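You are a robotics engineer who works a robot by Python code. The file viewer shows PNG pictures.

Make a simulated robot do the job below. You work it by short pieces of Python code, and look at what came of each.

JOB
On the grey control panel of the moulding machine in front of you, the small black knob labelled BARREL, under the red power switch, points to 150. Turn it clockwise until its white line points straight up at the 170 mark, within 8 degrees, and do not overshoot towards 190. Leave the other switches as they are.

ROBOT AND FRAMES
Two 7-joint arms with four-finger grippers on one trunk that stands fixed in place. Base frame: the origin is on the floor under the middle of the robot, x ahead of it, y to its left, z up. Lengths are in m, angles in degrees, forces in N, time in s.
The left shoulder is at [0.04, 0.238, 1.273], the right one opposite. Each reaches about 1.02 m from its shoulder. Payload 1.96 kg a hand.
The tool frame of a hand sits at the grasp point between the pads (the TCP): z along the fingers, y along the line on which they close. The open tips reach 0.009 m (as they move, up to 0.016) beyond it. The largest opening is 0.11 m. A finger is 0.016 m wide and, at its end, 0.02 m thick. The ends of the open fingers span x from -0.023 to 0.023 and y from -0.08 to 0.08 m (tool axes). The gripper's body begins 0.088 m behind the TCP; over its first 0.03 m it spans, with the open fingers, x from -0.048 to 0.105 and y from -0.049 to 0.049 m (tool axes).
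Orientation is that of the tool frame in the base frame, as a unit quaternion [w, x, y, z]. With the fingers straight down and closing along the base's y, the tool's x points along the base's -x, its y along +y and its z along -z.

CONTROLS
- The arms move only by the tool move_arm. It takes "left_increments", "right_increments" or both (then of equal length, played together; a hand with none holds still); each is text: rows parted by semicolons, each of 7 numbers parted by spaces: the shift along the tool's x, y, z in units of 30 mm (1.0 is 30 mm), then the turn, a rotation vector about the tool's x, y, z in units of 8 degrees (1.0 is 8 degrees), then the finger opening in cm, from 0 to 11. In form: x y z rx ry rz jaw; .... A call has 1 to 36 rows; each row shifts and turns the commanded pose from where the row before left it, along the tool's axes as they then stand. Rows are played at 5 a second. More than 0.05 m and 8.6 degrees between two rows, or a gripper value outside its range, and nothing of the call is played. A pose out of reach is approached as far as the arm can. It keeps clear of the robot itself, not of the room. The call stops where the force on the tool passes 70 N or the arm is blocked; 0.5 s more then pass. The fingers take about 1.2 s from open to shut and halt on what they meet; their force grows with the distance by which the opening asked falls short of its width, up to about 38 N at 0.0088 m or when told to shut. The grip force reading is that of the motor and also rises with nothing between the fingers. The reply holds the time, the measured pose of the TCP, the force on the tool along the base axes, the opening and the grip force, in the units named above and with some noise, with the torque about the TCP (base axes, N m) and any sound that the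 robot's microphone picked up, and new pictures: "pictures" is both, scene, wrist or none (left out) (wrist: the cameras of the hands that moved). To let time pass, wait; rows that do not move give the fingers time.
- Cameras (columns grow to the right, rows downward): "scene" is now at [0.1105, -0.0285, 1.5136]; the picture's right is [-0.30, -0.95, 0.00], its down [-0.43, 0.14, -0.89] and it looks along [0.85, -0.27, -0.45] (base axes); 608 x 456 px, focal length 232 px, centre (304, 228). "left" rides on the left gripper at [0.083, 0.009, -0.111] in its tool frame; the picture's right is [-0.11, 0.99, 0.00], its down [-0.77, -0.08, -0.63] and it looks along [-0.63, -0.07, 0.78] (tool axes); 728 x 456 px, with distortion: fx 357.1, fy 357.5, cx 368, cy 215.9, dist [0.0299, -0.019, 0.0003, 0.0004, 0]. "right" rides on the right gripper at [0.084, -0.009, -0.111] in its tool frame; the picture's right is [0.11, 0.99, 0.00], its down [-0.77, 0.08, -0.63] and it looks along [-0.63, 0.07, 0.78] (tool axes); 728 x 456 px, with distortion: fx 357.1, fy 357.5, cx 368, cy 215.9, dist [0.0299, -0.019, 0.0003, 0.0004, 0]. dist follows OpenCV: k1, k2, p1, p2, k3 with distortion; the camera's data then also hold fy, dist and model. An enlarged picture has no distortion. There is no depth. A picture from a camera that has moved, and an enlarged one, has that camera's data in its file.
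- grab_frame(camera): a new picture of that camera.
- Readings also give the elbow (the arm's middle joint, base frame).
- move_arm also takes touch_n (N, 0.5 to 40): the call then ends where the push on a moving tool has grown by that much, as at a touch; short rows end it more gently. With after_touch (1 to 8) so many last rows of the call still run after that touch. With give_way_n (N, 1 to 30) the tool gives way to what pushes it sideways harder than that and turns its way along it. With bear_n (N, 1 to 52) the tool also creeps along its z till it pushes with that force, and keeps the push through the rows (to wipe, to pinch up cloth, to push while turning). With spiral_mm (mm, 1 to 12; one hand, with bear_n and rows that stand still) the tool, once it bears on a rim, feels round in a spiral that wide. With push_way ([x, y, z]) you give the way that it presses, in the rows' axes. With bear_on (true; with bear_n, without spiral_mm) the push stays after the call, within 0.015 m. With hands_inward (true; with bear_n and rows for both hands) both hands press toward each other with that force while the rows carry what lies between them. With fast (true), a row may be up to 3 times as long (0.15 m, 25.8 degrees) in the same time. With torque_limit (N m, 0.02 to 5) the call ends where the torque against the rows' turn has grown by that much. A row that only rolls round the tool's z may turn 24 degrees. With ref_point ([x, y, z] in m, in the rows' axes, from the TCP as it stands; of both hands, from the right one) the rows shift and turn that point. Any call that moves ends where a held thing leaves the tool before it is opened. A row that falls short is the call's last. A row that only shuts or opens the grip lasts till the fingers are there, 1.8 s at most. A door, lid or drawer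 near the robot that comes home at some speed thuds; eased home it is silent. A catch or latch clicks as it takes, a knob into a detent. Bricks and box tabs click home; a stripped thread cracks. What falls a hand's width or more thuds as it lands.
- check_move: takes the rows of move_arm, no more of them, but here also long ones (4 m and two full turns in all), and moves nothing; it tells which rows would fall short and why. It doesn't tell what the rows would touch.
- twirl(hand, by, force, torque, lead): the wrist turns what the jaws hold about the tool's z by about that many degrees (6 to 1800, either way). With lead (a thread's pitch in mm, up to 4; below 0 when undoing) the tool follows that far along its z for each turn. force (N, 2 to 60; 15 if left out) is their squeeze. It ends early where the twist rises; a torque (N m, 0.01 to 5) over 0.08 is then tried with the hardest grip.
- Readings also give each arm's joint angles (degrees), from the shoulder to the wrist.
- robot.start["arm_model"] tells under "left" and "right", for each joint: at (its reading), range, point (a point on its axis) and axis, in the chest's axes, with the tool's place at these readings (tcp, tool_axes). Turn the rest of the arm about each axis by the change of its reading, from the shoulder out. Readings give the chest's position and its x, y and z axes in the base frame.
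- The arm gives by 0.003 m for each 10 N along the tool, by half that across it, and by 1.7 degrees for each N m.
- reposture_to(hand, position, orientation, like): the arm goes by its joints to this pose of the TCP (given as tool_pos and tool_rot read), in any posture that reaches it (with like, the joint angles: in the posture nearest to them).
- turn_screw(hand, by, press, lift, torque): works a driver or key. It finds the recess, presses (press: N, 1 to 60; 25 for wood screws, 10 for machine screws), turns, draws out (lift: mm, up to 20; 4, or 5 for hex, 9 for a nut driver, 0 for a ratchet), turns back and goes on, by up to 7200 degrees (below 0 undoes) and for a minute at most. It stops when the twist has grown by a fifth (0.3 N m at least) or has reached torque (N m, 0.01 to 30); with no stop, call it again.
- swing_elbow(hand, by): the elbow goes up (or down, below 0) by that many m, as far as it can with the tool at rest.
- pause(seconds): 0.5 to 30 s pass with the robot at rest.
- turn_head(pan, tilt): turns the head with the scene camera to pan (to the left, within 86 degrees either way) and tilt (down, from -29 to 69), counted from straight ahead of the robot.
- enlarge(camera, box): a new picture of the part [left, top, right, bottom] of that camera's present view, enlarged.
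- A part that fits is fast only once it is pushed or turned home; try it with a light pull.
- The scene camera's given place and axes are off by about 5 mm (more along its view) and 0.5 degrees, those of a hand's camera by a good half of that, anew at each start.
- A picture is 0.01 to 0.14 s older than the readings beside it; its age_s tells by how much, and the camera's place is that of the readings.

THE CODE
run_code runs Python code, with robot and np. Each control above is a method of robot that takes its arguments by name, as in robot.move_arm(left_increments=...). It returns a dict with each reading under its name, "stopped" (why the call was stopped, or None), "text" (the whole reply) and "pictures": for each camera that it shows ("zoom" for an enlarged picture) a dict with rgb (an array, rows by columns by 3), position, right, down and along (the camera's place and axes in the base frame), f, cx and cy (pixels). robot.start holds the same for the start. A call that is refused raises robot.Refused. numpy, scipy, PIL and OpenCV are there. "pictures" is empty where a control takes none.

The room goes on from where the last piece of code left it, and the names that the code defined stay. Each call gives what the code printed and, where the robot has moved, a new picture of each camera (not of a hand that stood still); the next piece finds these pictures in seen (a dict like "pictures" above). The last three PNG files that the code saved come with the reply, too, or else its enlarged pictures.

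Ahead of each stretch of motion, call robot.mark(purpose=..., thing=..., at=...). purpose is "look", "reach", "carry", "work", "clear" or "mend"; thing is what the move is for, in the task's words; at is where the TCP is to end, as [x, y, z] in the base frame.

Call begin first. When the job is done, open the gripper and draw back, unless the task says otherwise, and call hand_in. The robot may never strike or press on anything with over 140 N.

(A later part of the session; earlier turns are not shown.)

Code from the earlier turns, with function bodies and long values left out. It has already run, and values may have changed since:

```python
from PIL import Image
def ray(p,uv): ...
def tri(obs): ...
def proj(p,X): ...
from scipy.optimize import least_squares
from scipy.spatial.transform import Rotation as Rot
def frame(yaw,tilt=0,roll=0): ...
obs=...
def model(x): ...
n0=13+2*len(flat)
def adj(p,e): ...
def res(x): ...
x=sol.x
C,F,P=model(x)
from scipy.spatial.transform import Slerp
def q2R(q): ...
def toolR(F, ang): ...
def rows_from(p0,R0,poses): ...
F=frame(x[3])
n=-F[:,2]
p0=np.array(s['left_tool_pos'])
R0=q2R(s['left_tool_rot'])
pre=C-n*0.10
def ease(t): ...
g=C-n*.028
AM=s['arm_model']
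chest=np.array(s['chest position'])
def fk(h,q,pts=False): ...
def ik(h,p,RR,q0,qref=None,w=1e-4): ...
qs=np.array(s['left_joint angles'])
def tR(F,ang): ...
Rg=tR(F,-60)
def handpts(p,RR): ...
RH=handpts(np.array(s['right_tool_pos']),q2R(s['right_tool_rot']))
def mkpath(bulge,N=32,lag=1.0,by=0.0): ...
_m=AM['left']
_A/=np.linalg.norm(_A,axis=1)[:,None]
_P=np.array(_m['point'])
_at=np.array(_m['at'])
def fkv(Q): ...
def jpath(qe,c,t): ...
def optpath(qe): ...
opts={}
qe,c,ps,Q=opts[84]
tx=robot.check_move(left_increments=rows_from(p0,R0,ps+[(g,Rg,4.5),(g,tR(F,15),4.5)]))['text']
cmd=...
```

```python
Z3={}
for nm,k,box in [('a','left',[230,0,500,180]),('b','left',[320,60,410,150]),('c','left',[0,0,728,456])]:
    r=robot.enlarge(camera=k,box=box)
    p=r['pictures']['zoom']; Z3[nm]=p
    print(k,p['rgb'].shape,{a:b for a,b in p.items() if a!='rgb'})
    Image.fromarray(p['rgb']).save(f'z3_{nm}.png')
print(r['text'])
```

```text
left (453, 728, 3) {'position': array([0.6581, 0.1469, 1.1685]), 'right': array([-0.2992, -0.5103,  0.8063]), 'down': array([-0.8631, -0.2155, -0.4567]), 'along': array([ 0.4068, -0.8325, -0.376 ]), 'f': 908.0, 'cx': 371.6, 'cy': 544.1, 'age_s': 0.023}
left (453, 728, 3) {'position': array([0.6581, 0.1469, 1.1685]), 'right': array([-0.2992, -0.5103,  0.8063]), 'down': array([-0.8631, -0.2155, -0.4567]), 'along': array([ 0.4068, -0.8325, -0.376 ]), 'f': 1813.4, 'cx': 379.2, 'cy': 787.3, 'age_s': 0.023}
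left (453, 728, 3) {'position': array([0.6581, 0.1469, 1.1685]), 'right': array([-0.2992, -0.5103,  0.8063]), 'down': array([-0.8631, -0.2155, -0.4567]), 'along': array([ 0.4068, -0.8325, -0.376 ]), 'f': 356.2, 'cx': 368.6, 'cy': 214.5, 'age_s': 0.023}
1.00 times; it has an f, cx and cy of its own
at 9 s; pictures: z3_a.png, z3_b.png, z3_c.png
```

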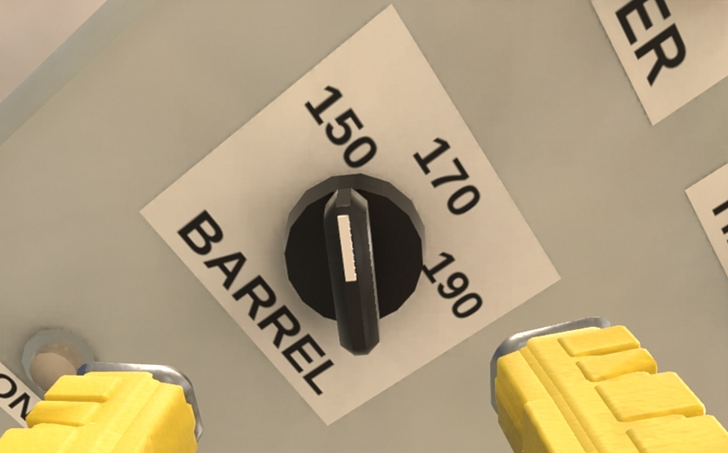

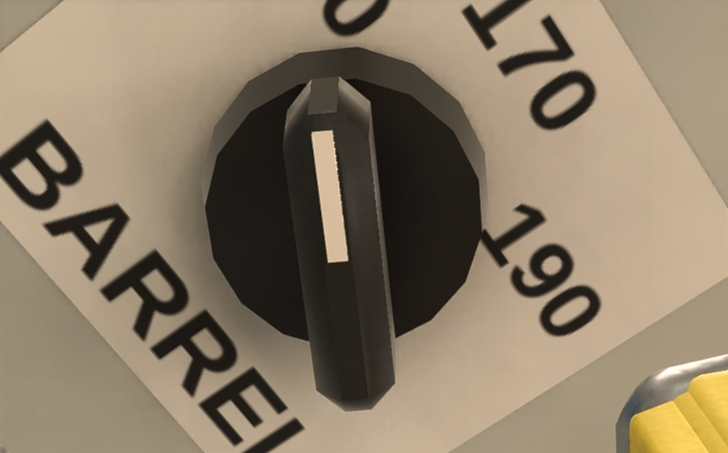

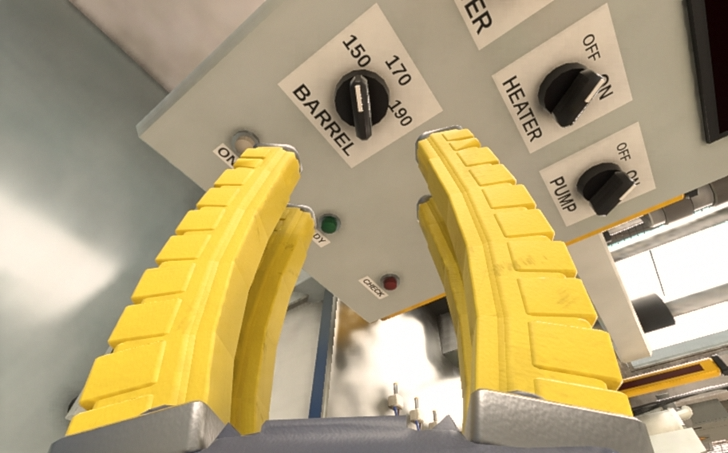

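```python
A3,B3,C3=Z3['a'],Z3['b'],Z3['c']
obs+=[('TL','l',A3,(392,3.5)),('TR','l',A3,(561,278)),('BL','l',A3,(139.5,211)),('BR','l',A3,(327.5,426)),
('w0','l',B3,(338,261.5)),('w1','l',B3,(321.7,131)),('powBR','l',A3,(653,125)),('heatBL','l',A3,(684.5,189)),
('pBL','l',C3,(139,135)),('chkBL','l',C3,(359,283)),('chkBR','l',C3,(381,299))]
def adj(p,e):
    # error in the camera's own frame
    q=dict(p);M=np.c_[p['right'],p['down'],p['along']]
    q['position']=p['position']+M@e[:3];M2=M@Rot.from_rotvec(e[3:]).as_matrix()
    q['right'],q['down'],q['along']=M2.T
    return q
x[n0:]=0
sol=least_squares(res,x,x_scale=.01);x=sol.x
C,Ff,P=model(x);print(C,np.degrees(x[3:6]),{k:np.round(v,4) for k,v in P.items()});print(sol.fun.round(1))
print(np.sqrt(np.diag(np.linalg.inv(sol.jac.T@sol.jac)))[:13])
print('angle',np.degrees(np.arctan2(x[10]-x[8],x[11]-x[9])))
E={k:x[n0+6*i:n0+6*i+6] for i,k in enumerate('srl')};print(E)
def onplane(p,uv,h,c='l'):
    o,d=ray(adj(p,E[c]),uv);t=((C+Ff[:,2]*h-o)@Ff[:,2])/(d@Ff[:,2]);return Ff.T@(o+t*d-C)
for nm,uv in [('150',(341,127)),('170',(448,177)),('190',(453,286))]:
    v=onplane(A3,uv,0);print(nm,v,np.degrees(np.arctan2(v[0],v[1])))
top=[(206,207),(219,155),(245,113),(289,87),(385,85),(427,110),(463,152),(480,203),(476,252),(439,311),(400,336),(279,331),(240,298),(214,254)]
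for h in (.006,.008,.010,.012):
    pts=np.array([onplane(B3,uv,h)[:2] for uv in top])
    so=least_squares(lambda c:np.linalg.norm(pts-c[:2],axis=1)-c[2],[0,0,.015]);print(h,so.x)
for uv in [(284,140),(373,135),(316,390),(395,383),(358,410),(324,113)]: print(uv,onplane(B3,uv,.022))
pm=np.array([0.7189, 0.0321, 1.1185]);Rm=q2R([0.502, 0.685, 0.178, 0.497])
print('C in tool',Rm.inv().apply(C-pm),np.degrees((Rm.inv()*Rg).as_rotvec()))
# finger symmetry check
for uvs,xx in [(((203,425),(490.5,365)),.010)]:
  for pcam in (A3,adj(A3,E['l'])):
    for uv in uvs:
        o,d=ray(pcam,uv);o=Rm.inv().apply(o-pm);d=Rm.inv().apply(d);print(o+d*(0.012-o[2])/d[2])
```

```text
[ 0.8075 -0.0156  1.1164] [-30.9576   0.0644  -0.0165] {'TL': array([-0.0357,  0.0357,  0.    ]), 'TR': array([0.0357, 0.0357, 0.    ]), 'BL': array([-0.0357, -0.0357,  0.    ]), 'BR': array([ 0.0357, -0.0357,  0.    ]), 'w0': array([-0.002 ,  0.0012,  0.0258]), 'w1': array([-0.0139,  0.0081,  0.0258]), 'pBL': array([-0.0642, -0.1347,  0.    ]), 'powBL': array([-0.0464,  0.0682,  0.    ]), 'powBR': array([0.0164, 0.0686, 0.    ]), 'heatBL': array([0.0332, 0.0685, 0.    ]), 'chkBL': array([ 0.1335, -0.1038,  0.    ]), 'chkBR': array([ 0.1674, -0.1024,  0.    ])}
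[-0.1 -0.  -1.1  0.2  0.4 -0.1  0.4  0.6 -0.2  0.5  0.  -0.4 -0.1 -0.1
  0.4 -0.  -0.2  0.2  0.1  0.4 -0.5 -0.3  0.4 -0.3 -0.1 -0.6 -0.1 -0.9
  0.3  0.7 -0.2 -0.5  0.8 -0.1 -0.5  0.9  1.1  1.1 -0.5  0.6  0.3  0.1
 -0.4 -0.2  0.5  0.4  0.2  0.  -0.5 -0.6  0.4 -0.   0.3 -0.1  0.3  0.3
 -0.6  0.1 -0.1  0.1 -0.2  0.3 -0.5 -0.1  0.2  0.2  0.1  0.   0.3 -0.3
  0.1 -0.7 -0.   0.8  0.1 -0.3  0.  -0.1 -0.1  1.5 -0.6 -1.3 -0.2  0.4
 -0.2  0.5 -0.3 -1.7  0.2 -0.   0.5 -0.4  0.5 -0.2  1.3  0.3  0.3  0.
  0.1 -0.6 -0.1 -1.3  0.1 -0.1]
[0.0016 0.0014 0.0015 0.0048 0.0045 0.0017 0.0002 0.0002 0.0002 0.0003
 0.0002 0.0003 0.0003]
angle -60.21930523327017
{'s': array([-0.0006,  0.0019, -0.0014, -0.0134,  0.0017, -0.0002]), 'r': array([ 0.0012, -0.001 ,  0.0012, -0.0007,  0.0061,  0.0015]), 'l': array([ 0.0007,  0.    ,  0.0002, -0.0027, -0.0004, -0.0061])}
150 [-0.0229  0.0132 -0.    ] -59.988394336069184
170 [-0.0003  0.0264 -0.    ] -0.7380399412008557
190 [ 0.022   0.0134 -0.    ] 58.723985976083384
0.006 [ 0.0007 -0.0008  0.016 ]
0.008 [ 0.0001 -0.0003  0.0159]
0.01 [-0.0005  0.0003  0.0157]
0.012 [-0.0011  0.0008  0.0155]
(284, 140) [-0.0146  0.0034  0.022 ]
(373, 135) [-0.0096  0.0113  0.022 ]
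(316, 390) [ 0.0101 -0.0112  0.022 ]
(395, 383) [ 0.0147 -0.0033  0.022 ]
(358, 410) [ 0.015  -0.0087  0.022 ]
(324, 113) [-0.0144  0.0085  0.022 ]
C in tool [ 0.0027 -0.0038  0.1005] [-0.1059  0.034  -0.1468]
[ 0.0109 -0.0257  0.012 ]
[0.0167 0.0197 0.012 ]
[ 0.0101 -0.0253  0.012 ]
[0.0162 0.0201 0.012 ]
at 9 s; pictures: none, as the robot has not moved
```

```python
for nm,k,box in [('d','left',[235,110,485,250]),('e','left',[170,370,530,456])]:
    r=robot.enlarge(camera=k,box=box)
    p=r['pictures']['zoom']; Z3[nm]=p
    print(k,p['rgb'].shape,{a:b for a,b in p.items() if a!='rgb'})
    Image.fromarray(p['rgb']).save(f'z3_{nm}.png')
import cv2
# rectified view: virtual camera at the same place whose right axis is the tool's y
def rect(p,pm,Rm,f=900,W=1400,H=1000):
    al=np.array([-.63,0,.78]);al/=np.linalg.norm(al);ri=np.array([0,1.,0]);dn=np.cross(al,ri)
    uu,vv=np.meshgrid(np.arange(W)-W/2,np.arange(H)-350)
    d=al+ri*uu[...,None]/f+dn*vv[...,None]/f;d=d@Rm.as_matrix().T
    mx=p['cx']+p['f']*(d@p['right'])/(d@p['along']);my=p['cy']+p['f']*(d@p['down'])/(d@p['along'])
    cam=dict(position=Rm.inv().apply(p['position']-pm),right=ri,down=dn,along=al,f=f,cx=W/2,cy=350)
    return cv2.remap(p['rgb'],(mx-.5).astype('f4'),(my-.5).astype('f4'),cv2.INTER_CUBIC),cam
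im,vc=rect(C3,pm,Rm);print(vc)
Image.fromarray(im).save('rect.png')
```

```text
left (453, 728, 3) {'position': array([0.6581, 0.1469, 1.1685]), 'right': array([-0.2992, -0.5103,  0.8063]), 'down': array([-0.8631, -0.2155, -0.4567]), 'along': array([ 0.4068, -0.8325, -0.376 ]), 'f': 1043.3, 'cx': 387.2, 'cy': 331.1, 'age_s': 0.023}
left (453, 728, 3) {'position': array([0.6581, 0.1469, 1.1685]), 'right': array([-0.2992, -0.5103,  0.8063]), 'down': array([-0.8631, -0.2155, -0.4567]), 'along': array([ 0.4068, -0.8325, -0.376 ]), 'f': 729.0, 'cx': 400.3, 'cy': -38.7, 'age_s': 0.023}
{'position': array([ 0.0835,  0.0091, -0.111 ]), 'right': array([0., 1., 0.]), 'down': array([-0.7779,  0.    , -0.6283]), 'along': array([-0.6283,  0.    ,  0.7779]), 'f': 900, 'cx': 700.0, 'cy': 350}
at 9 s; pictures: z3_d.png, z3_e.png, rect.png
```

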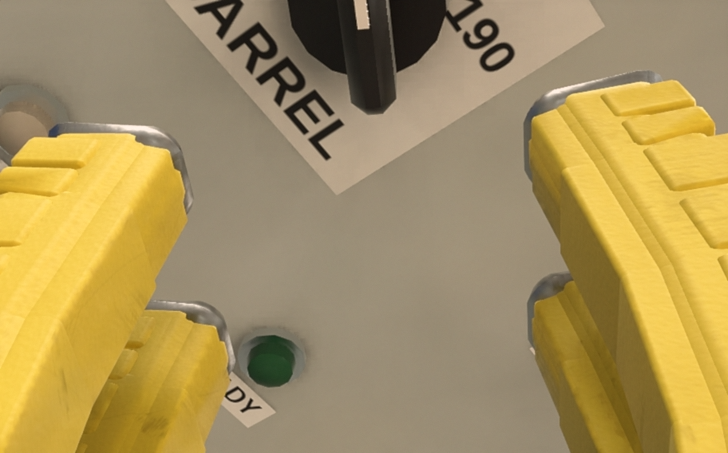

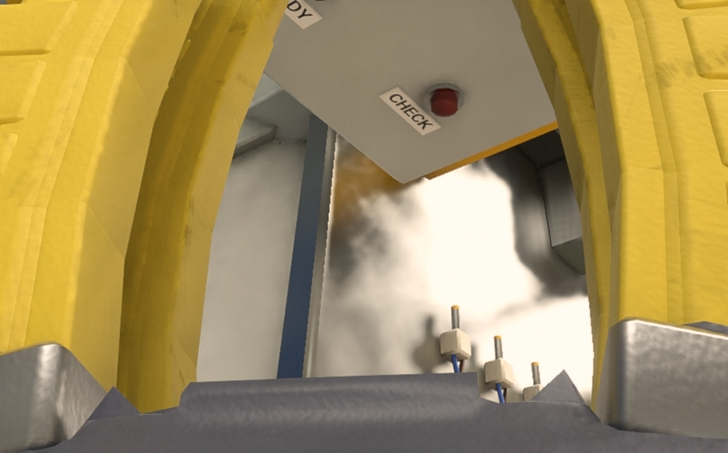

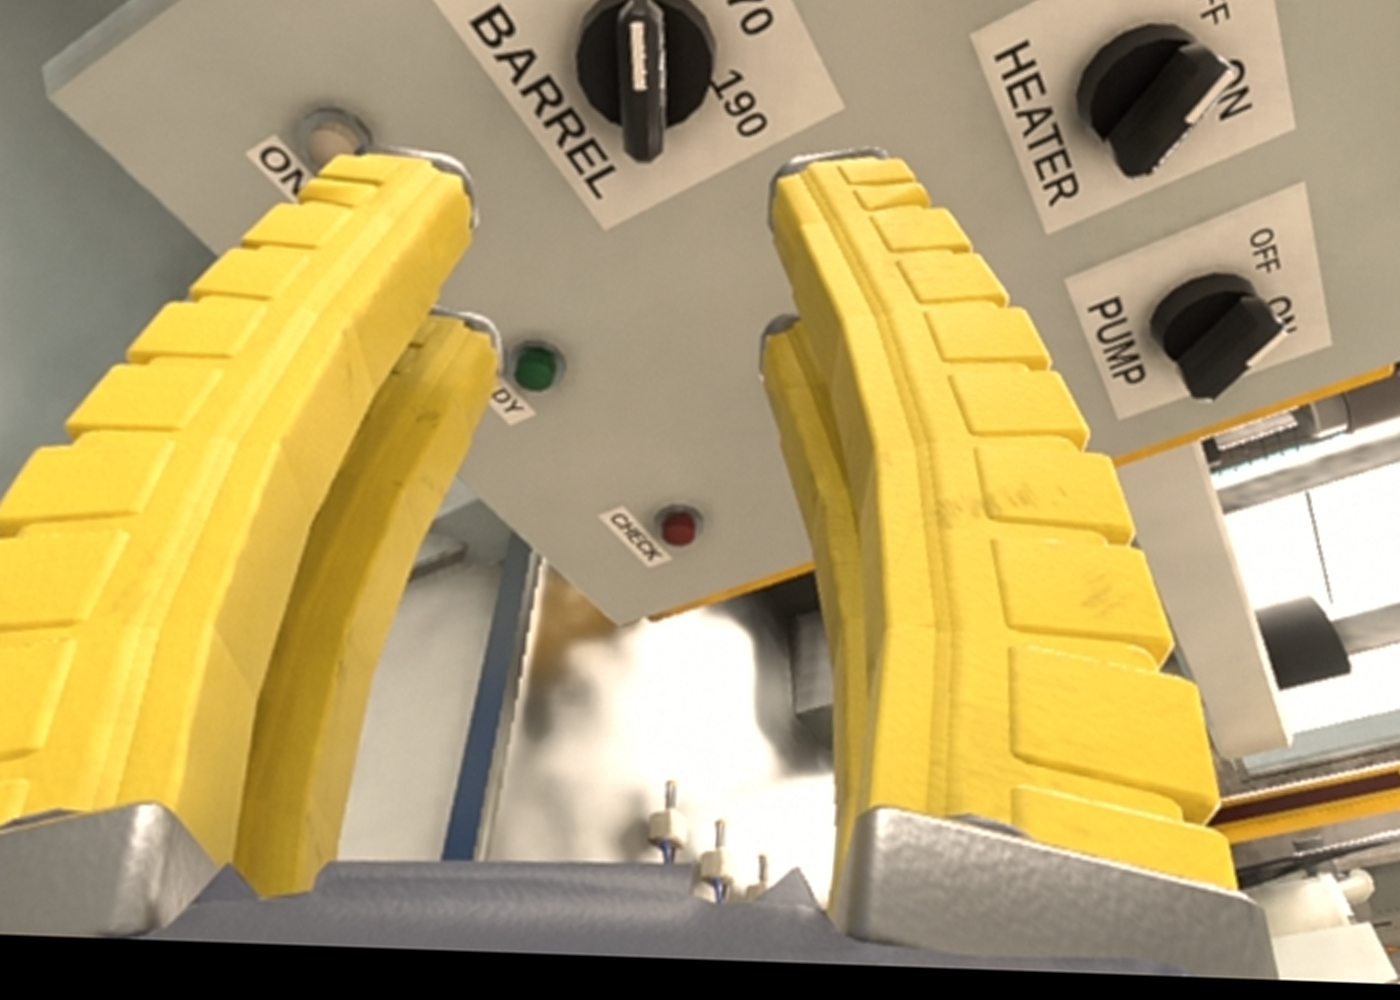

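```python
D3,E3=Z3['d'],Z3['e']
pairs=[(D3,(192,200),(525,172),(0.009,0.014)),(D3,(234,365),(528,338),(-0.021,0.014)),(E3,(113,387),(564,369),None),(E3,(52,344),(630,319),None)]
def res2(x):
    r=list(res(x));e=x[n0+12:n0+18]
    for p,a,b,xz in pairs:
        q=adj(p,e);o,d1=ray(q,a);_,d2=ray(q,b)
        o=Rm.inv().apply(o-pm);d1=Rm.inv().apply(d1);d2=Rm.inv().apply(d2)
        r.append((np.arctan2(d1[0],d1[2])-np.arctan2(d2[0],d2[2]))/(.004 if xz is None else .01))
        if xz is not None:
            dist=np.hypot(xz[0]-o[0],xz[1]-o[2])
            ys=[o[1]+d[1]*dist/np.hypot(d[0],d[2]) for d in(d1,d2)];r.append(sum(ys)/2/.0003)
    return np.array(r)
sol=least_squares(res2,x,x_scale=.01);x=sol.x
C,Ff,P=model(x);print(C,np.degrees(x[3:6]),x[6:13]);print(sol.fun.round(1))
print(np.sqrt(np.diag(np.linalg.inv(sol.jac.T@sol.jac)))[:13])
E={k:x[n0+6*i:n0+6*i+6] for i,k in enumerate('srl')};print(E)
print('angle',np.degrees(np.arctan2(x[10]-x[8],x[11]-x[9])))
print('C in tool',Rm.inv().apply(C-pm))
q=adj(D3,E['l'])
for uv in [(100,123),(620,72),(192,200),(525,172),(170,300),(560,273),(234,372),(531,353)]:
    o,d=ray(q,uv);o=Rm.inv().apply(o-pm);d=Rm.inv().apply(d);print(uv,o+d*(0.015-o[2])/d[2])
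```

```text
[ 0.8043 -0.0137  1.1201] [-30.9624   0.0633  -0.0699] [ 0.0355  0.0355 -0.002   0.0012 -0.0138  0.008   0.0257]
[-0.1 -0.  -1.1  0.1  0.4 -0.   0.5  0.6 -0.2  0.5  0.1 -0.2 -0.2 -0.2
  0.2 -0.1 -0.4 -0.3  0.1  0.5 -0.1  0.   0.3 -0.4 -0.1 -0.6 -0.  -0.8
  0.4  0.8 -0.4 -0.4  0.4 -0.  -0.5  0.9  1.   1.  -0.3  0.7  0.2  0.
 -0.3 -0.   0.4  0.2  0.2  0.1 -0.5 -0.7  0.4  0.1  0.3 -0.2  0.3  0.3
 -0.6  0.  -0.2  0.2 -0.1  0.2 -0.9 -0.4  0.5  0.1  0.   0.2  0.7 -0.2
  0.  -0.6 -0.2  0.8  0.1 -0.4  0.1 -0.1 -0.   1.6 -0.4 -1.4  0.   0.3
 -0.3  0.3 -0.5 -1.6  0.   0.1  1.  -0.2  0.1 -0.5  1.7  0.3  1.7 -0.
 -1.1 -0.8 -0.6 -0.9  0.1 -0.6  0.1 -0.2 -0.4 -0.5 -0.4 -0.4]
[0.0012 0.0012 0.0007 0.0048 0.0045 0.0016 0.0002 0.0002 0.0002 0.0003
 0.0002 0.0003 0.0003]
{'s': array([-0.0014,  0.0013, -0.002 , -0.0126,  0.0002,  0.0009]), 'r': array([ 0.0023, -0.0004,  0.0002, -0.0023,  0.0082,  0.0013]), 'l': array([ 0.004 , -0.    , -0.0027, -0.0039, -0.0029, -0.0042])}
angle -60.12880336362595
C in tool [ 0.0046 -0.0006  0.0969]
(100, 123) [ 0.0209 -0.0339  0.015 ]
(620, 72) [0.0212 0.0365 0.015 ]
(192, 200) [ 0.0075 -0.0241  0.015 ]
(525, 172) [0.0073 0.0237 0.015 ]
(170, 300) [-0.01   -0.0316  0.015 ]
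(560, 273) [-0.0109  0.0286  0.015 ]
(234, 372) [-0.0257 -0.0246  0.015 ]
(531, 353) [-0.0265  0.0239  0.015 ]
at 9 s; pictures: none, as the robot has not moved
```

```python
F=frame(x[3]);n=-F[:,2]
Rg2=tR(F,-60);g=C-n*.0295-Rg2.apply([.0007,0,0])
def lin(a,b,j0,j1,N):
    sl=Slerp([0,1],Rot.concatenate([a[1],b[1]]));out=[]
    for i in range(1,N+1):
        t=min(1,.5*i/N+.5*ease(i/N));out.append((a[0]+(b[0]-a[0])*t,sl(t),j0+(j1-j0)*t))
    return out
robot.mark(purpose='reach',thing='BARREL knob',at=g.tolist())
r=robot.move_arm(left_increments=rows_from(*cmd,lin(cmd,(g,Rg2),4.5,2.4,7)),touch_n=5);print(r['text']);print(g)
cmd=(g,Rg2);last=r
for nm,k,box in [('f','left',[230,60,500,290]),('g','scene',[205,215,275,275])]:
    rr=robot.enlarge(camera=k,box=box);Z3[nm]=rr['pictures']['zoom']
    Image.fromarray(Z3[nm]['rgb']).save(f'z3_{nm}.png')
```

```text
time: 11.8
left_tool_pos: [0.7793, 0.0006, 1.1192]
left_tool_rot: [0.503, 0.685, 0.178, 0.496]
left_contact_force: [0.3, -0.2, 0.4]
left_wrist_torque: [0.02, 0.01, -0.02]
left_gripper_width: 0.0258
left_grip_force: 3.7
left_joint angles: [70.4, 28.7, -84.2, 96.7, -8.8, -42.4, -16.1]
left_elbow: [0.4205, 0.4211, 1.1431]
right_tool_pos: [0.3507, -0.1009, 1.3122]
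right_tool_rot: [-0.002, -0.026, 1.0, 0.001]
right_contact_force: [0.2, 0.5, -0.1]
right_wrist_torque: [0.01, 0.03, 0.01]
right_gripper_width: 0.1101
right_grip_force: 0.1
right_joint angles: [113.5, 29.4, -68.8, 124.7, -100.0, 129.1, -125.9]
right_elbow: [0.4054, -0.4296, 1.4458]
left joints allow a turn about the tool's z of: [220.0, -240.0]
chest position: [0.0005, 0.001, 1.2725]
chest axes: [[1.0, 0.0, 0.0], [0.0, 1.0, 0.0], [0.0, 0.0, 1.0]]
head pan, tilt: [-17.5, 26.7]
[0.7787 0.0009 1.1198]
at 12 s; pictures: scene, left, z3_f.png, z3_g.png
```

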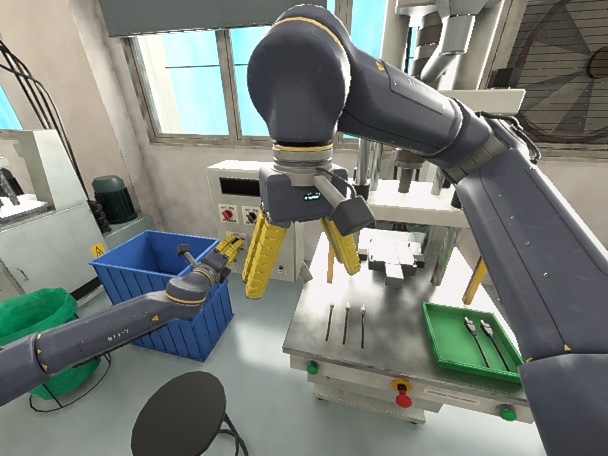

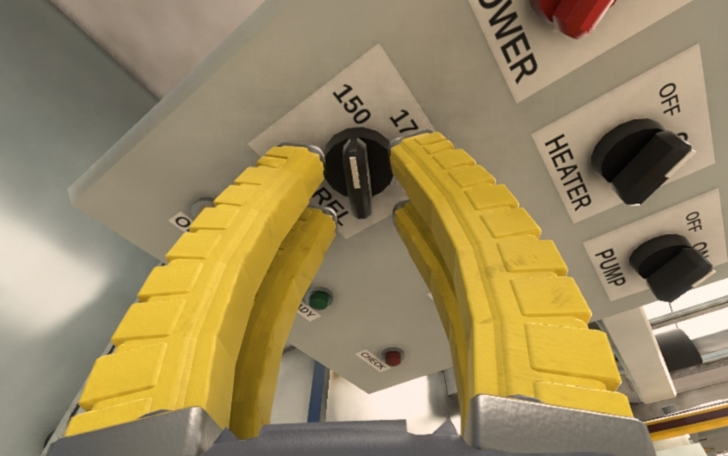

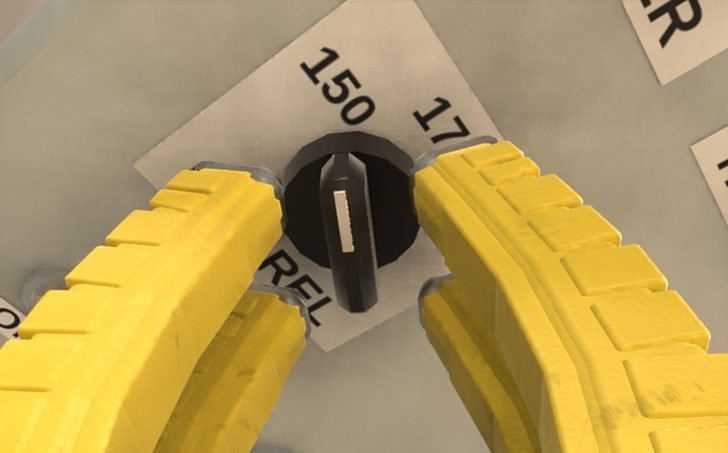

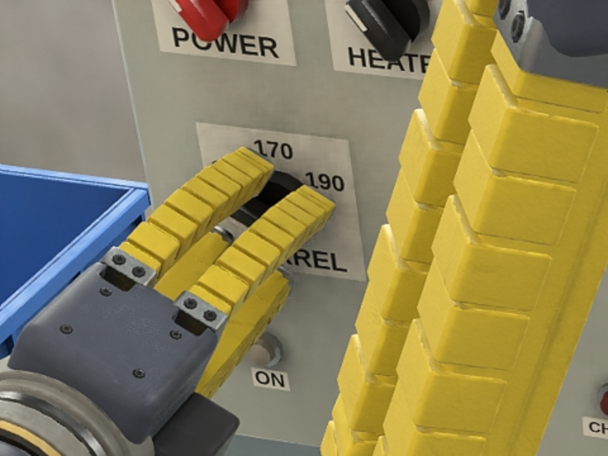

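```python
F3,G3=Z3['f'],Z3['g']
obs+=[('BL','l',F3,(133,164)),('BR','l',F3,(327,352)),('w0','l',F3,(348,251)),('w1','l',F3,(339.5,191.5)),('powBR','l',F3,(662,86)),('heatBL','l',F3,(690,146)),
('TL','s',G3,(196,122)),('TR','s',G3,(349,139.5)),('powBL','s',G3,(161,50)),('powBR','s',G3,(296,66))]
sol=least_squares(res2,x,x_scale=.01);x=sol.x
C,Ff,P=model(x);print(C,np.degrees(x[3:6]),x[6:13]);print(sol.fun.round(1)[-70:])
E={k:x[n0+6*i:n0+6*i+6] for i,k in enumerate('srl')};print(E)
pm2=np.array(last['left_tool_pos']);Rm2=q2R(last['left_tool_rot'])
print('C in tool',Rm2.inv().apply(C-pm2))
for nm,p,c in (('f',F3,'l'),('g',G3,'s')):
    im=cv2.resize(p['rgb'],None,fx=2,fy=2,interpolation=cv2.INTER_CUBIC);q=adj(p,E[c])
    for sx in(-1,1):
        for sy in(-1,1):
            pts=[proj(q,pm2+Rm2.apply([sx*a,sy*b,.015]))*2 for a,b in[(.007,.0129),(.023,.0129),(.023,.031),(.007,.031)]]
            cv2.polylines(im,[np.int32(np.round(pts))],True,(255,0,0),1)
    pts=[proj(q,C+Ff@np.array([.016*np.cos(a),.016*np.sin(a),.0085]))*2 for a in np.linspace(0,6.28,40)]
    cv2.polylines(im,[np.int32(np.round(pts))],True,(0,255,0),1)
    Image.fromarray(im).save(f'ov_{nm}.png')
```

```text
[ 0.8045 -0.0143  1.1194] [-30.9062   0.2248  -0.0352] [ 0.0357  0.0357 -0.0019  0.0014 -0.0138  0.0082  0.0259]
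[-0.2  0.2 -1.3 -0.1 -0.2 -0.1  0.4 -0.1  0.4 -0.7 -0.3 -1.3 -0.4  0.2
 -0.2 -0.7 -0.1 -0.5  0.5  1.4 -0.5 -1.6 -0.   0.1  0.8  0.9  0.1  0.6
  0.6  0.6  0.4  1.1  0.1  0.4  0.1  0.5 -0.4 -0.4 -0.7  0.5 -0.2  0.6
  0.2 -0.3 -0.1  0.3 -1.  -1.6  0.1 -0.2  0.8 -0.5 -0.6 -0.3  1.5  0.
  1.9  0.8 -1.4  0.2 -1.1 -1.4  0.4 -0.3  0.1 -0.4 -0.5 -0.6 -0.8 -0.8]
{'s': array([-0.0005,  0.0012, -0.004 , -0.0125,  0.0005, -0.0012]), 'r': array([ 0.002 , -0.0011, -0.0014, -0.0015,  0.0072,  0.    ]), 'l': array([ 0.0045,  0.002 , -0.0034,  0.0009, -0.0051, -0.0065])}
C in tool [0.0002 0.0001 0.0293]
at 12 s; pictures: ov_f.png, ov_g.png
```

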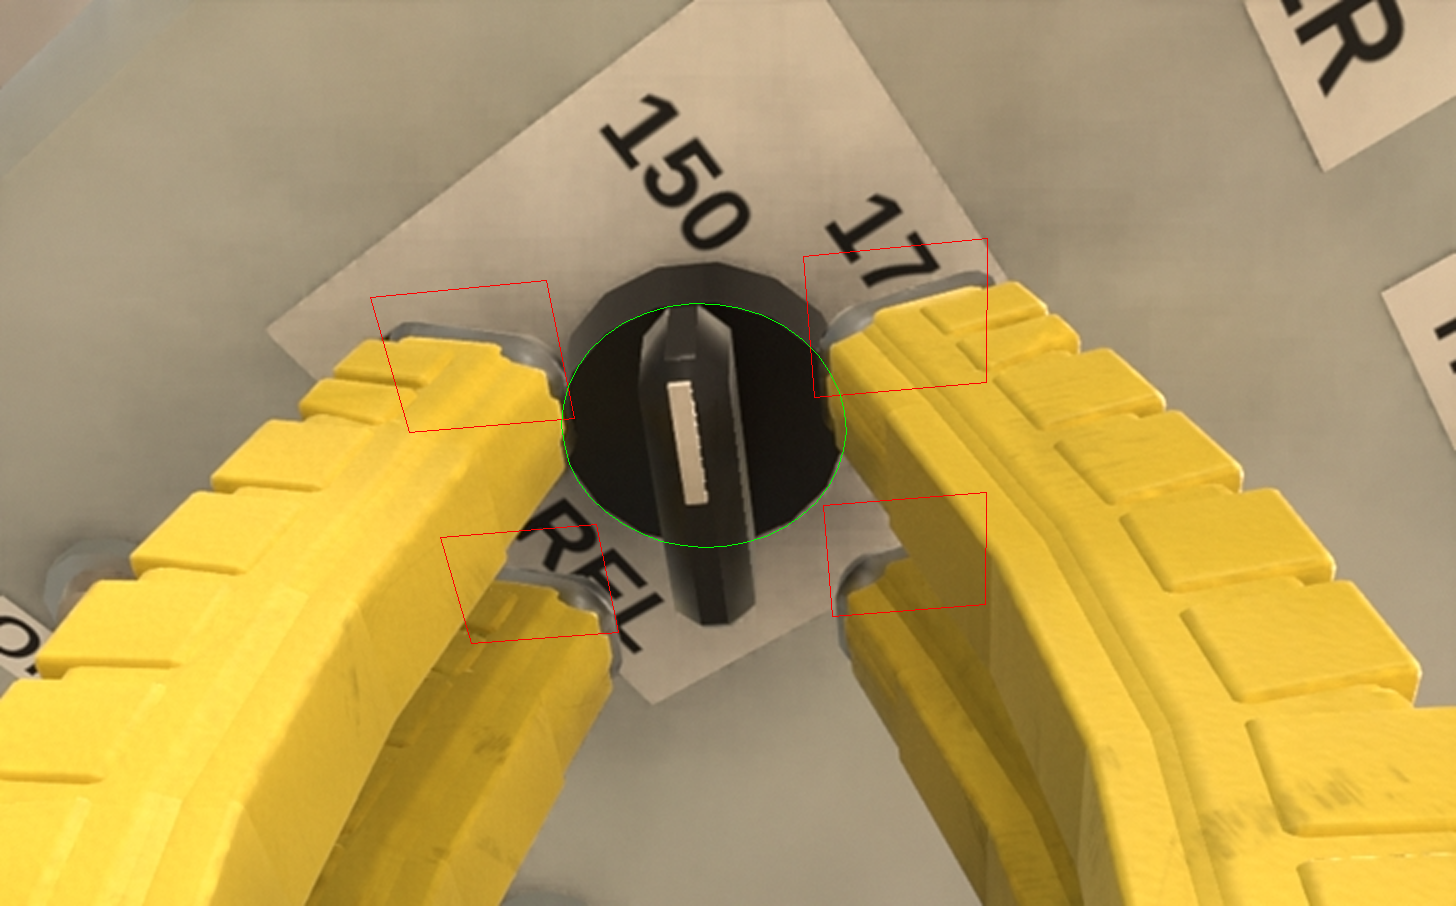

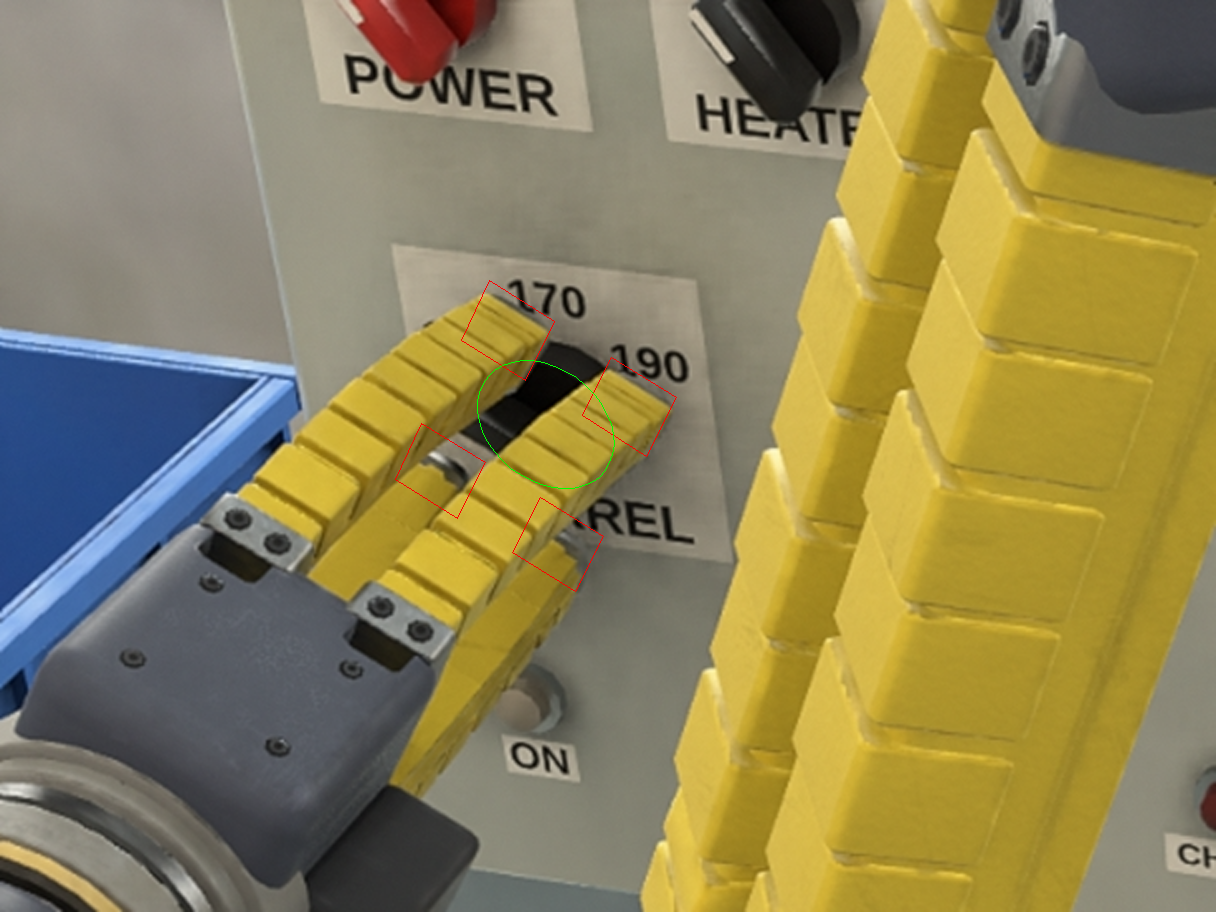

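```python
F=frame(x[3]);n=-F[:,2]
g2=g+n*.0042
robot.mark(purpose='reach',thing='BARREL knob',at=g2.tolist())
ps=[(g+n*.0024,Rg2,2.0),(g2,Rg2,1.6),(g2,Rg2,0.3),(g2,Rg2,0.3)]
r=robot.move_arm(left_increments=rows_from(*cmd,ps));print(r['text']);cmd=(g2,Rg2);last=r
print('C in tool',q2R(r['left_tool_rot']).inv().apply(C-np.array(r['left_tool_pos'])))
for nm,k,box in [('h','left',[230,60,500,290])]:
    rr=robot.enlarge(camera=k,box=box);Z3[nm]=rr['pictures']['zoom']
    Image.fromarray(Z3[nm]['rgb']).save(f'z3_{nm}.png')
```

```text
time: 13.3
left_tool_pos: [0.7811, -0.0015, 1.1185]
left_tool_rot: [0.503, 0.685, 0.178, 0.496]
left_contact_force: [-0.4, 0.8, -0.6]
left_mean force: [0.31, 0.55, -0.1]
left_wrist_torque: [0.04, 0.03, -0.02]
left_gripper_width: 0.0068
left_grip_force: 28.6
left_joint angles: [70.4, 28.3, -84.2, 95.9, -9.0, -42.0, -16.1]
left_elbow: [0.4234, 0.4175, 1.1397]
right_tool_pos: [0.3507, -0.1009, 1.3122]
right_tool_rot: [-0.002, -0.026, 1.0, 0.001]
right_contact_force: [-1.1, 1.0, 0.2]
right_mean force: [-0.63, -0.09, 0.12]
right_wrist_torque: [0.01, -0.03, -0.01]
right_gripper_width: 0.1101
right_grip_force: 0.1
right_joint angles: [113.5, 29.4, -68.8, 124.7, -100.0, 129.1, -125.9]
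right_elbow: [0.4054, -0.4296, 1.4458]
left joints allow a turn about the tool's z of: [220.0, -230.0]
chest position: [0.0004, 0.001, 1.2725]
chest axes: [[1.0, 0.0, 0.0001], [0.0, 1.0, 0.0], [-0.0001, 0.0, 1.0]]
head pan, tilt: [-17.5, 26.7]
C in tool [0.0013 0.0003 0.0267]
at 13 s; pictures: scene, left, z3_h.png
```

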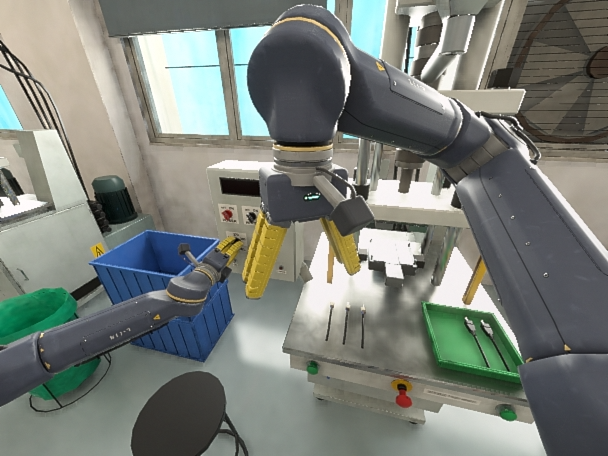

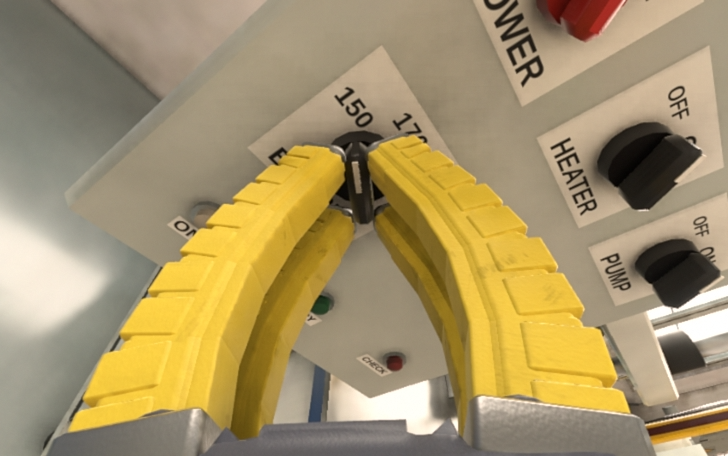

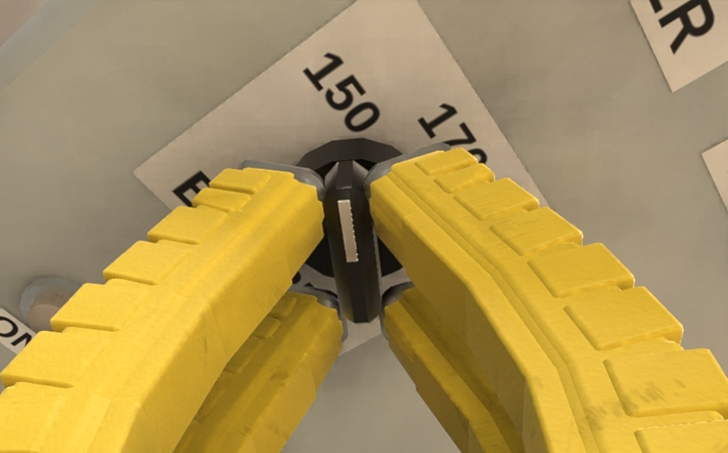

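```python
Rend=Rg2*Rot.from_rotvec([0,0,np.radians(60)])
print(Rend.as_matrix().round(3))
ps=[(g2,Rg2*Rot.from_rotvec([0,0,np.radians(a)]),0.3) for a in (3,8,14,21,28,35,42,48,53,56.5,58.8,60)]
robot.mark(purpose='work',thing='BARREL knob',at=g2.tolist())
r=robot.move_arm(left_increments=rows_from(*cmd,ps),torque_limit=0.8);print(r['text']);last=r
if not r['stopped']: cmd=(g2,Rend)
print('C in tool',q2R(r['left_tool_rot']).inv().apply(C-np.array(r['left_tool_pos'])),np.degrees((Rg2.inv()*q2R(r['left_tool_rot'])).as_rotvec()))
for nm,k,box in [('i','left',[260,80,460,250])]:
    rr=robot.enlarge(camera=k,box=box);Z3[nm]=rr['pictures']['zoom']
    Image.fromarray(Z3[nm]['rgb']).save(f'z3_{nm}.png')
```

```text
[[ 0.    -0.514  0.858]
 [ 0.    -0.858 -0.514]
 [ 1.     0.    -0.   ]]
time: 16.0
left_tool_pos: [0.782, 0.0011, 1.1194]
left_tool_rot: [0.189, 0.682, -0.19, 0.68]
left_contact_force: [2.3, 3.6, -0.1]
left_wrist_torque: [-0.02, 0.05, -0.01]
left_gripper_width: 0.0064
left_grip_force: 28.8
left_joint angles: [85.6, 27.2, -107.1, 95.8, -14.3, -49.6, -49.1]
left_elbow: [0.4482, 0.4102, 1.2306]
right_tool_pos: [0.3511, -0.1006, 1.3122]
right_tool_rot: [-0.002, -0.026, 1.0, 0.001]
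right_contact_force: [-0.5, 0.2, -0.5]
right_wrist_torque: [-0.01, 0.01, 0.0]
right_gripper_width: 0.1101
right_grip_force: 0.0
right_joint angles: [113.5, 29.4, -68.8, 124.7, -100.0, 129.1, -125.9]
right_elbow: [0.4054, -0.4296, 1.4458]
left joints allow a turn about the tool's z of: [160.0, -300.0]
chest position: [0.0008, 0.0013, 1.2725]
chest axes: [[1.0, 0.0002, -0.0003], [-0.0002, 1.0, -0.0002], [0.0003, 0.0002, 1.0]]
head pan, tilt: [-17.5, 26.7]
heard: click
C in tool [0.0001 0.0016 0.0272] [-0.0319 -0.2335 60.0348]
at 16 s; pictures: scene, left, z3_i.png
```

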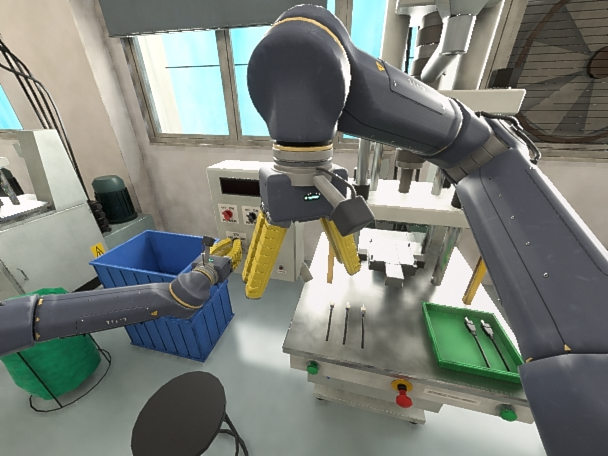

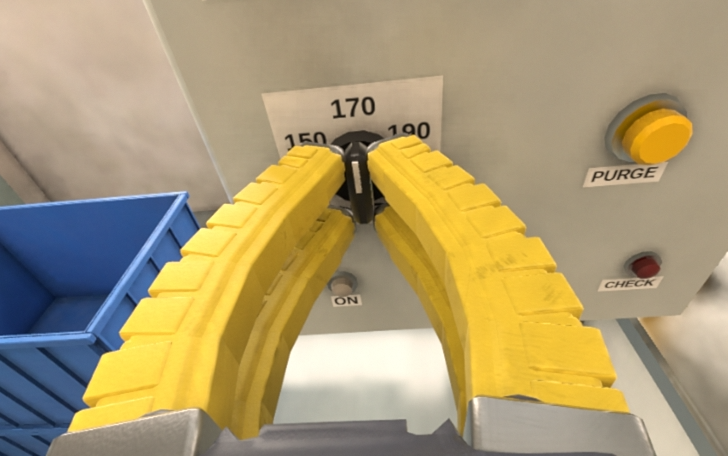

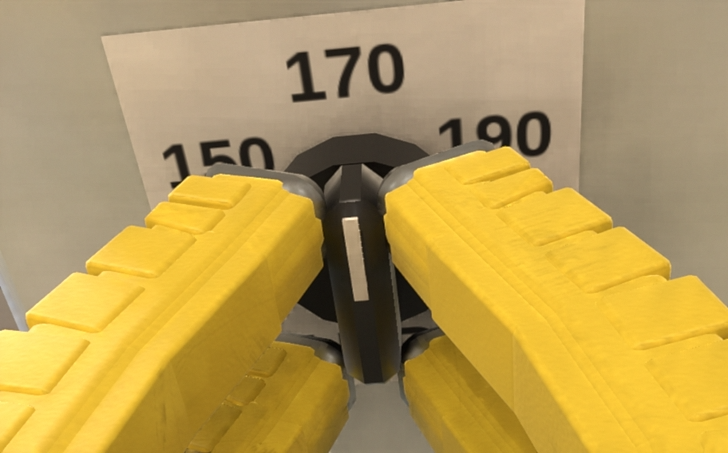

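```python
a=onplane(Z3['i'],(361.5,300),.0259);b=onplane(Z3['i'],(350,217),.0259)
ang=np.degrees(np.arctan2(b[0]-a[0],b[1]-a[1]));print(a,b,ang)
if abs(ang)<3:
    back=g2-n*.12
    robot.mark(purpose='clear',thing='BARREL knob',at=back.tolist())
    ps=[(g2,Rend,3.0)]+lin(cmd,(back,Rend),3.0,8.0,8)
    r=robot.move_arm(left_increments=rows_from(*cmd,ps));print(r['text']);cmd=(back,Rend)
    for nm,k,box in [('j','left',[260,0,440,130]),('k','scene',[205,195,285,265]),('l','right',[240,260,420,440])]:
        rr=robot.enlarge(camera=k,box=box);Z3[nm]=rr['pictures']['zoom']
        Image.fromarray(Z3[nm]['rgb']).save(f'z3_{nm}.png')
```

```text
[-0.0007  0.0003  0.0259] [-0.0006  0.0147  0.0259] 0.5849947652715464
time: 18.6
left_tool_pos: [0.6793, 0.0604, 1.1211]
left_tool_rot: [0.189, 0.683, -0.186, 0.68]
left_contact_force: [-0.5, 1.0, 0.2]
left_wrist_torque: [-0.01, -0.02, -0.01]
left_gripper_width: 0.0799
left_grip_force: 2.2
left_joint angles: [85.4, 39.1, -109.1, 117.4, -11.3, -61.4, -50.8]
left_elbow: [0.4006, 0.4933, 1.2345]
right_tool_pos: [0.3507, -0.1009, 1.3123]
right_tool_rot: [-0.002, -0.026, 1.0, 0.001]
right_contact_force: [0.1, 0.8, 0.3]
right_wrist_torque: [0.0, 0.0, 0.03]
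right_gripper_width: 0.1101
right_grip_force: 0.0
right_joint angles: [113.5, 29.4, -68.8, 124.7, -100.0, 129.1, -125.9]
right_elbow: [0.4054, -0.4296, 1.4458]
left joints allow a turn about the tool's z of: [160.0, -330.0]
chest position: [0.0005, 0.001, 1.2725]
chest axes: [[1.0, 0.0, 0.0], [0.0, 1.0, 0.0], [0.0, 0.0, 1.0]]
head pan, tilt: [-17.5, 26.7]
at 19 s; pictures: scene, left, z3_j.png, z3_k.png, z3_l.png
```

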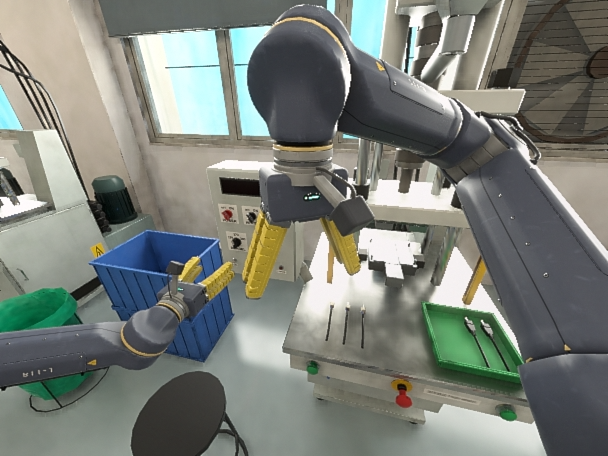

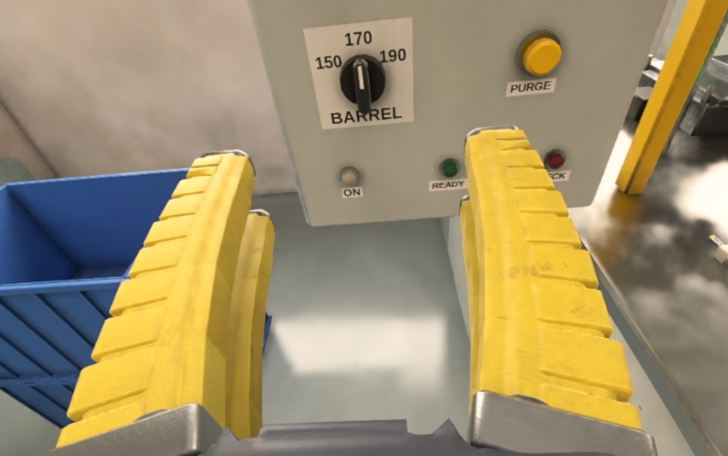

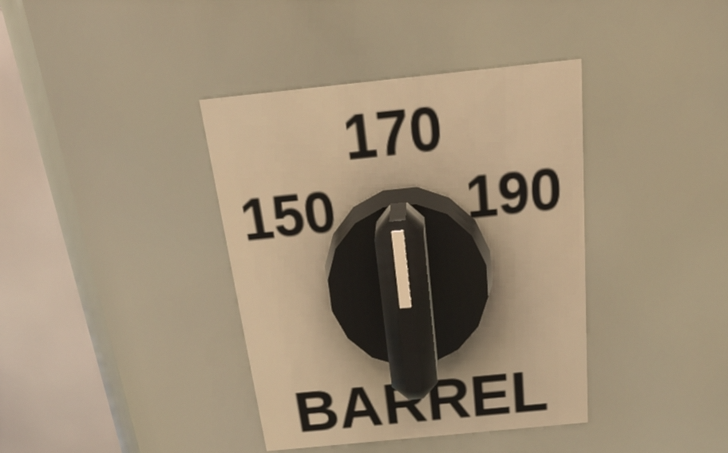

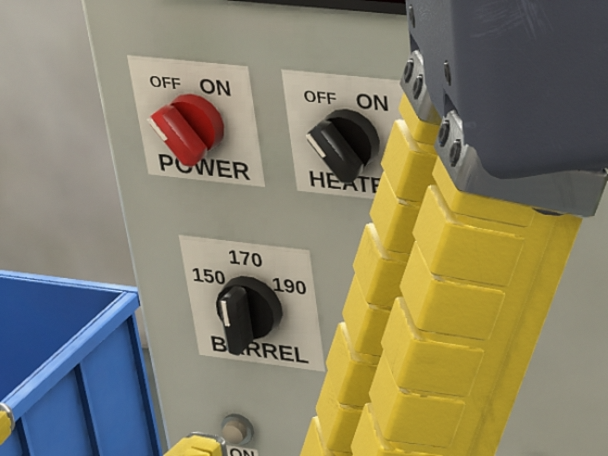

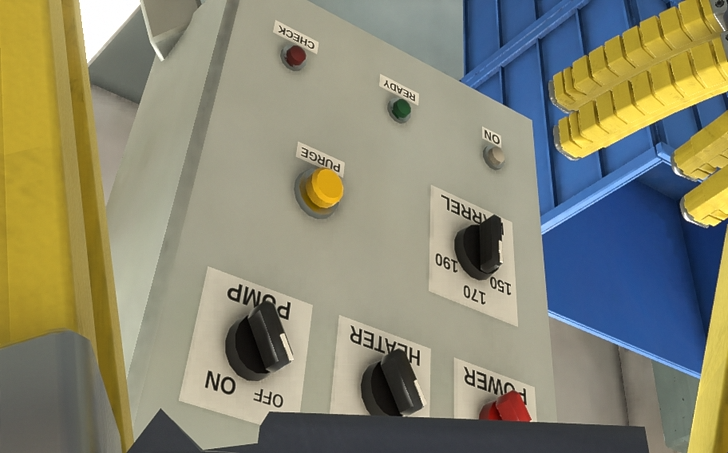

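```python
J=Z3['j']
a=onplane(J,(405.5,307.5),.0259);b=onplane(J,(397.5,230.5),.0259)
tl=onplane(J,(199,100),0);tr=onplane(J,(581,59),0)
print('line from up',np.degrees(np.arctan2(b[0]-a[0],b[1]-a[1])),'label edge',np.degrees(np.arctan2(tr[1]-tl[1],tr[0]-tl[0])))
```

```text
line from up 0.45782017005906056 label edge -0.16421763256766314
at 19 s; pictures: none, as the robot has not moved
```

Request:
hand_in()

```text
Handed in.
```

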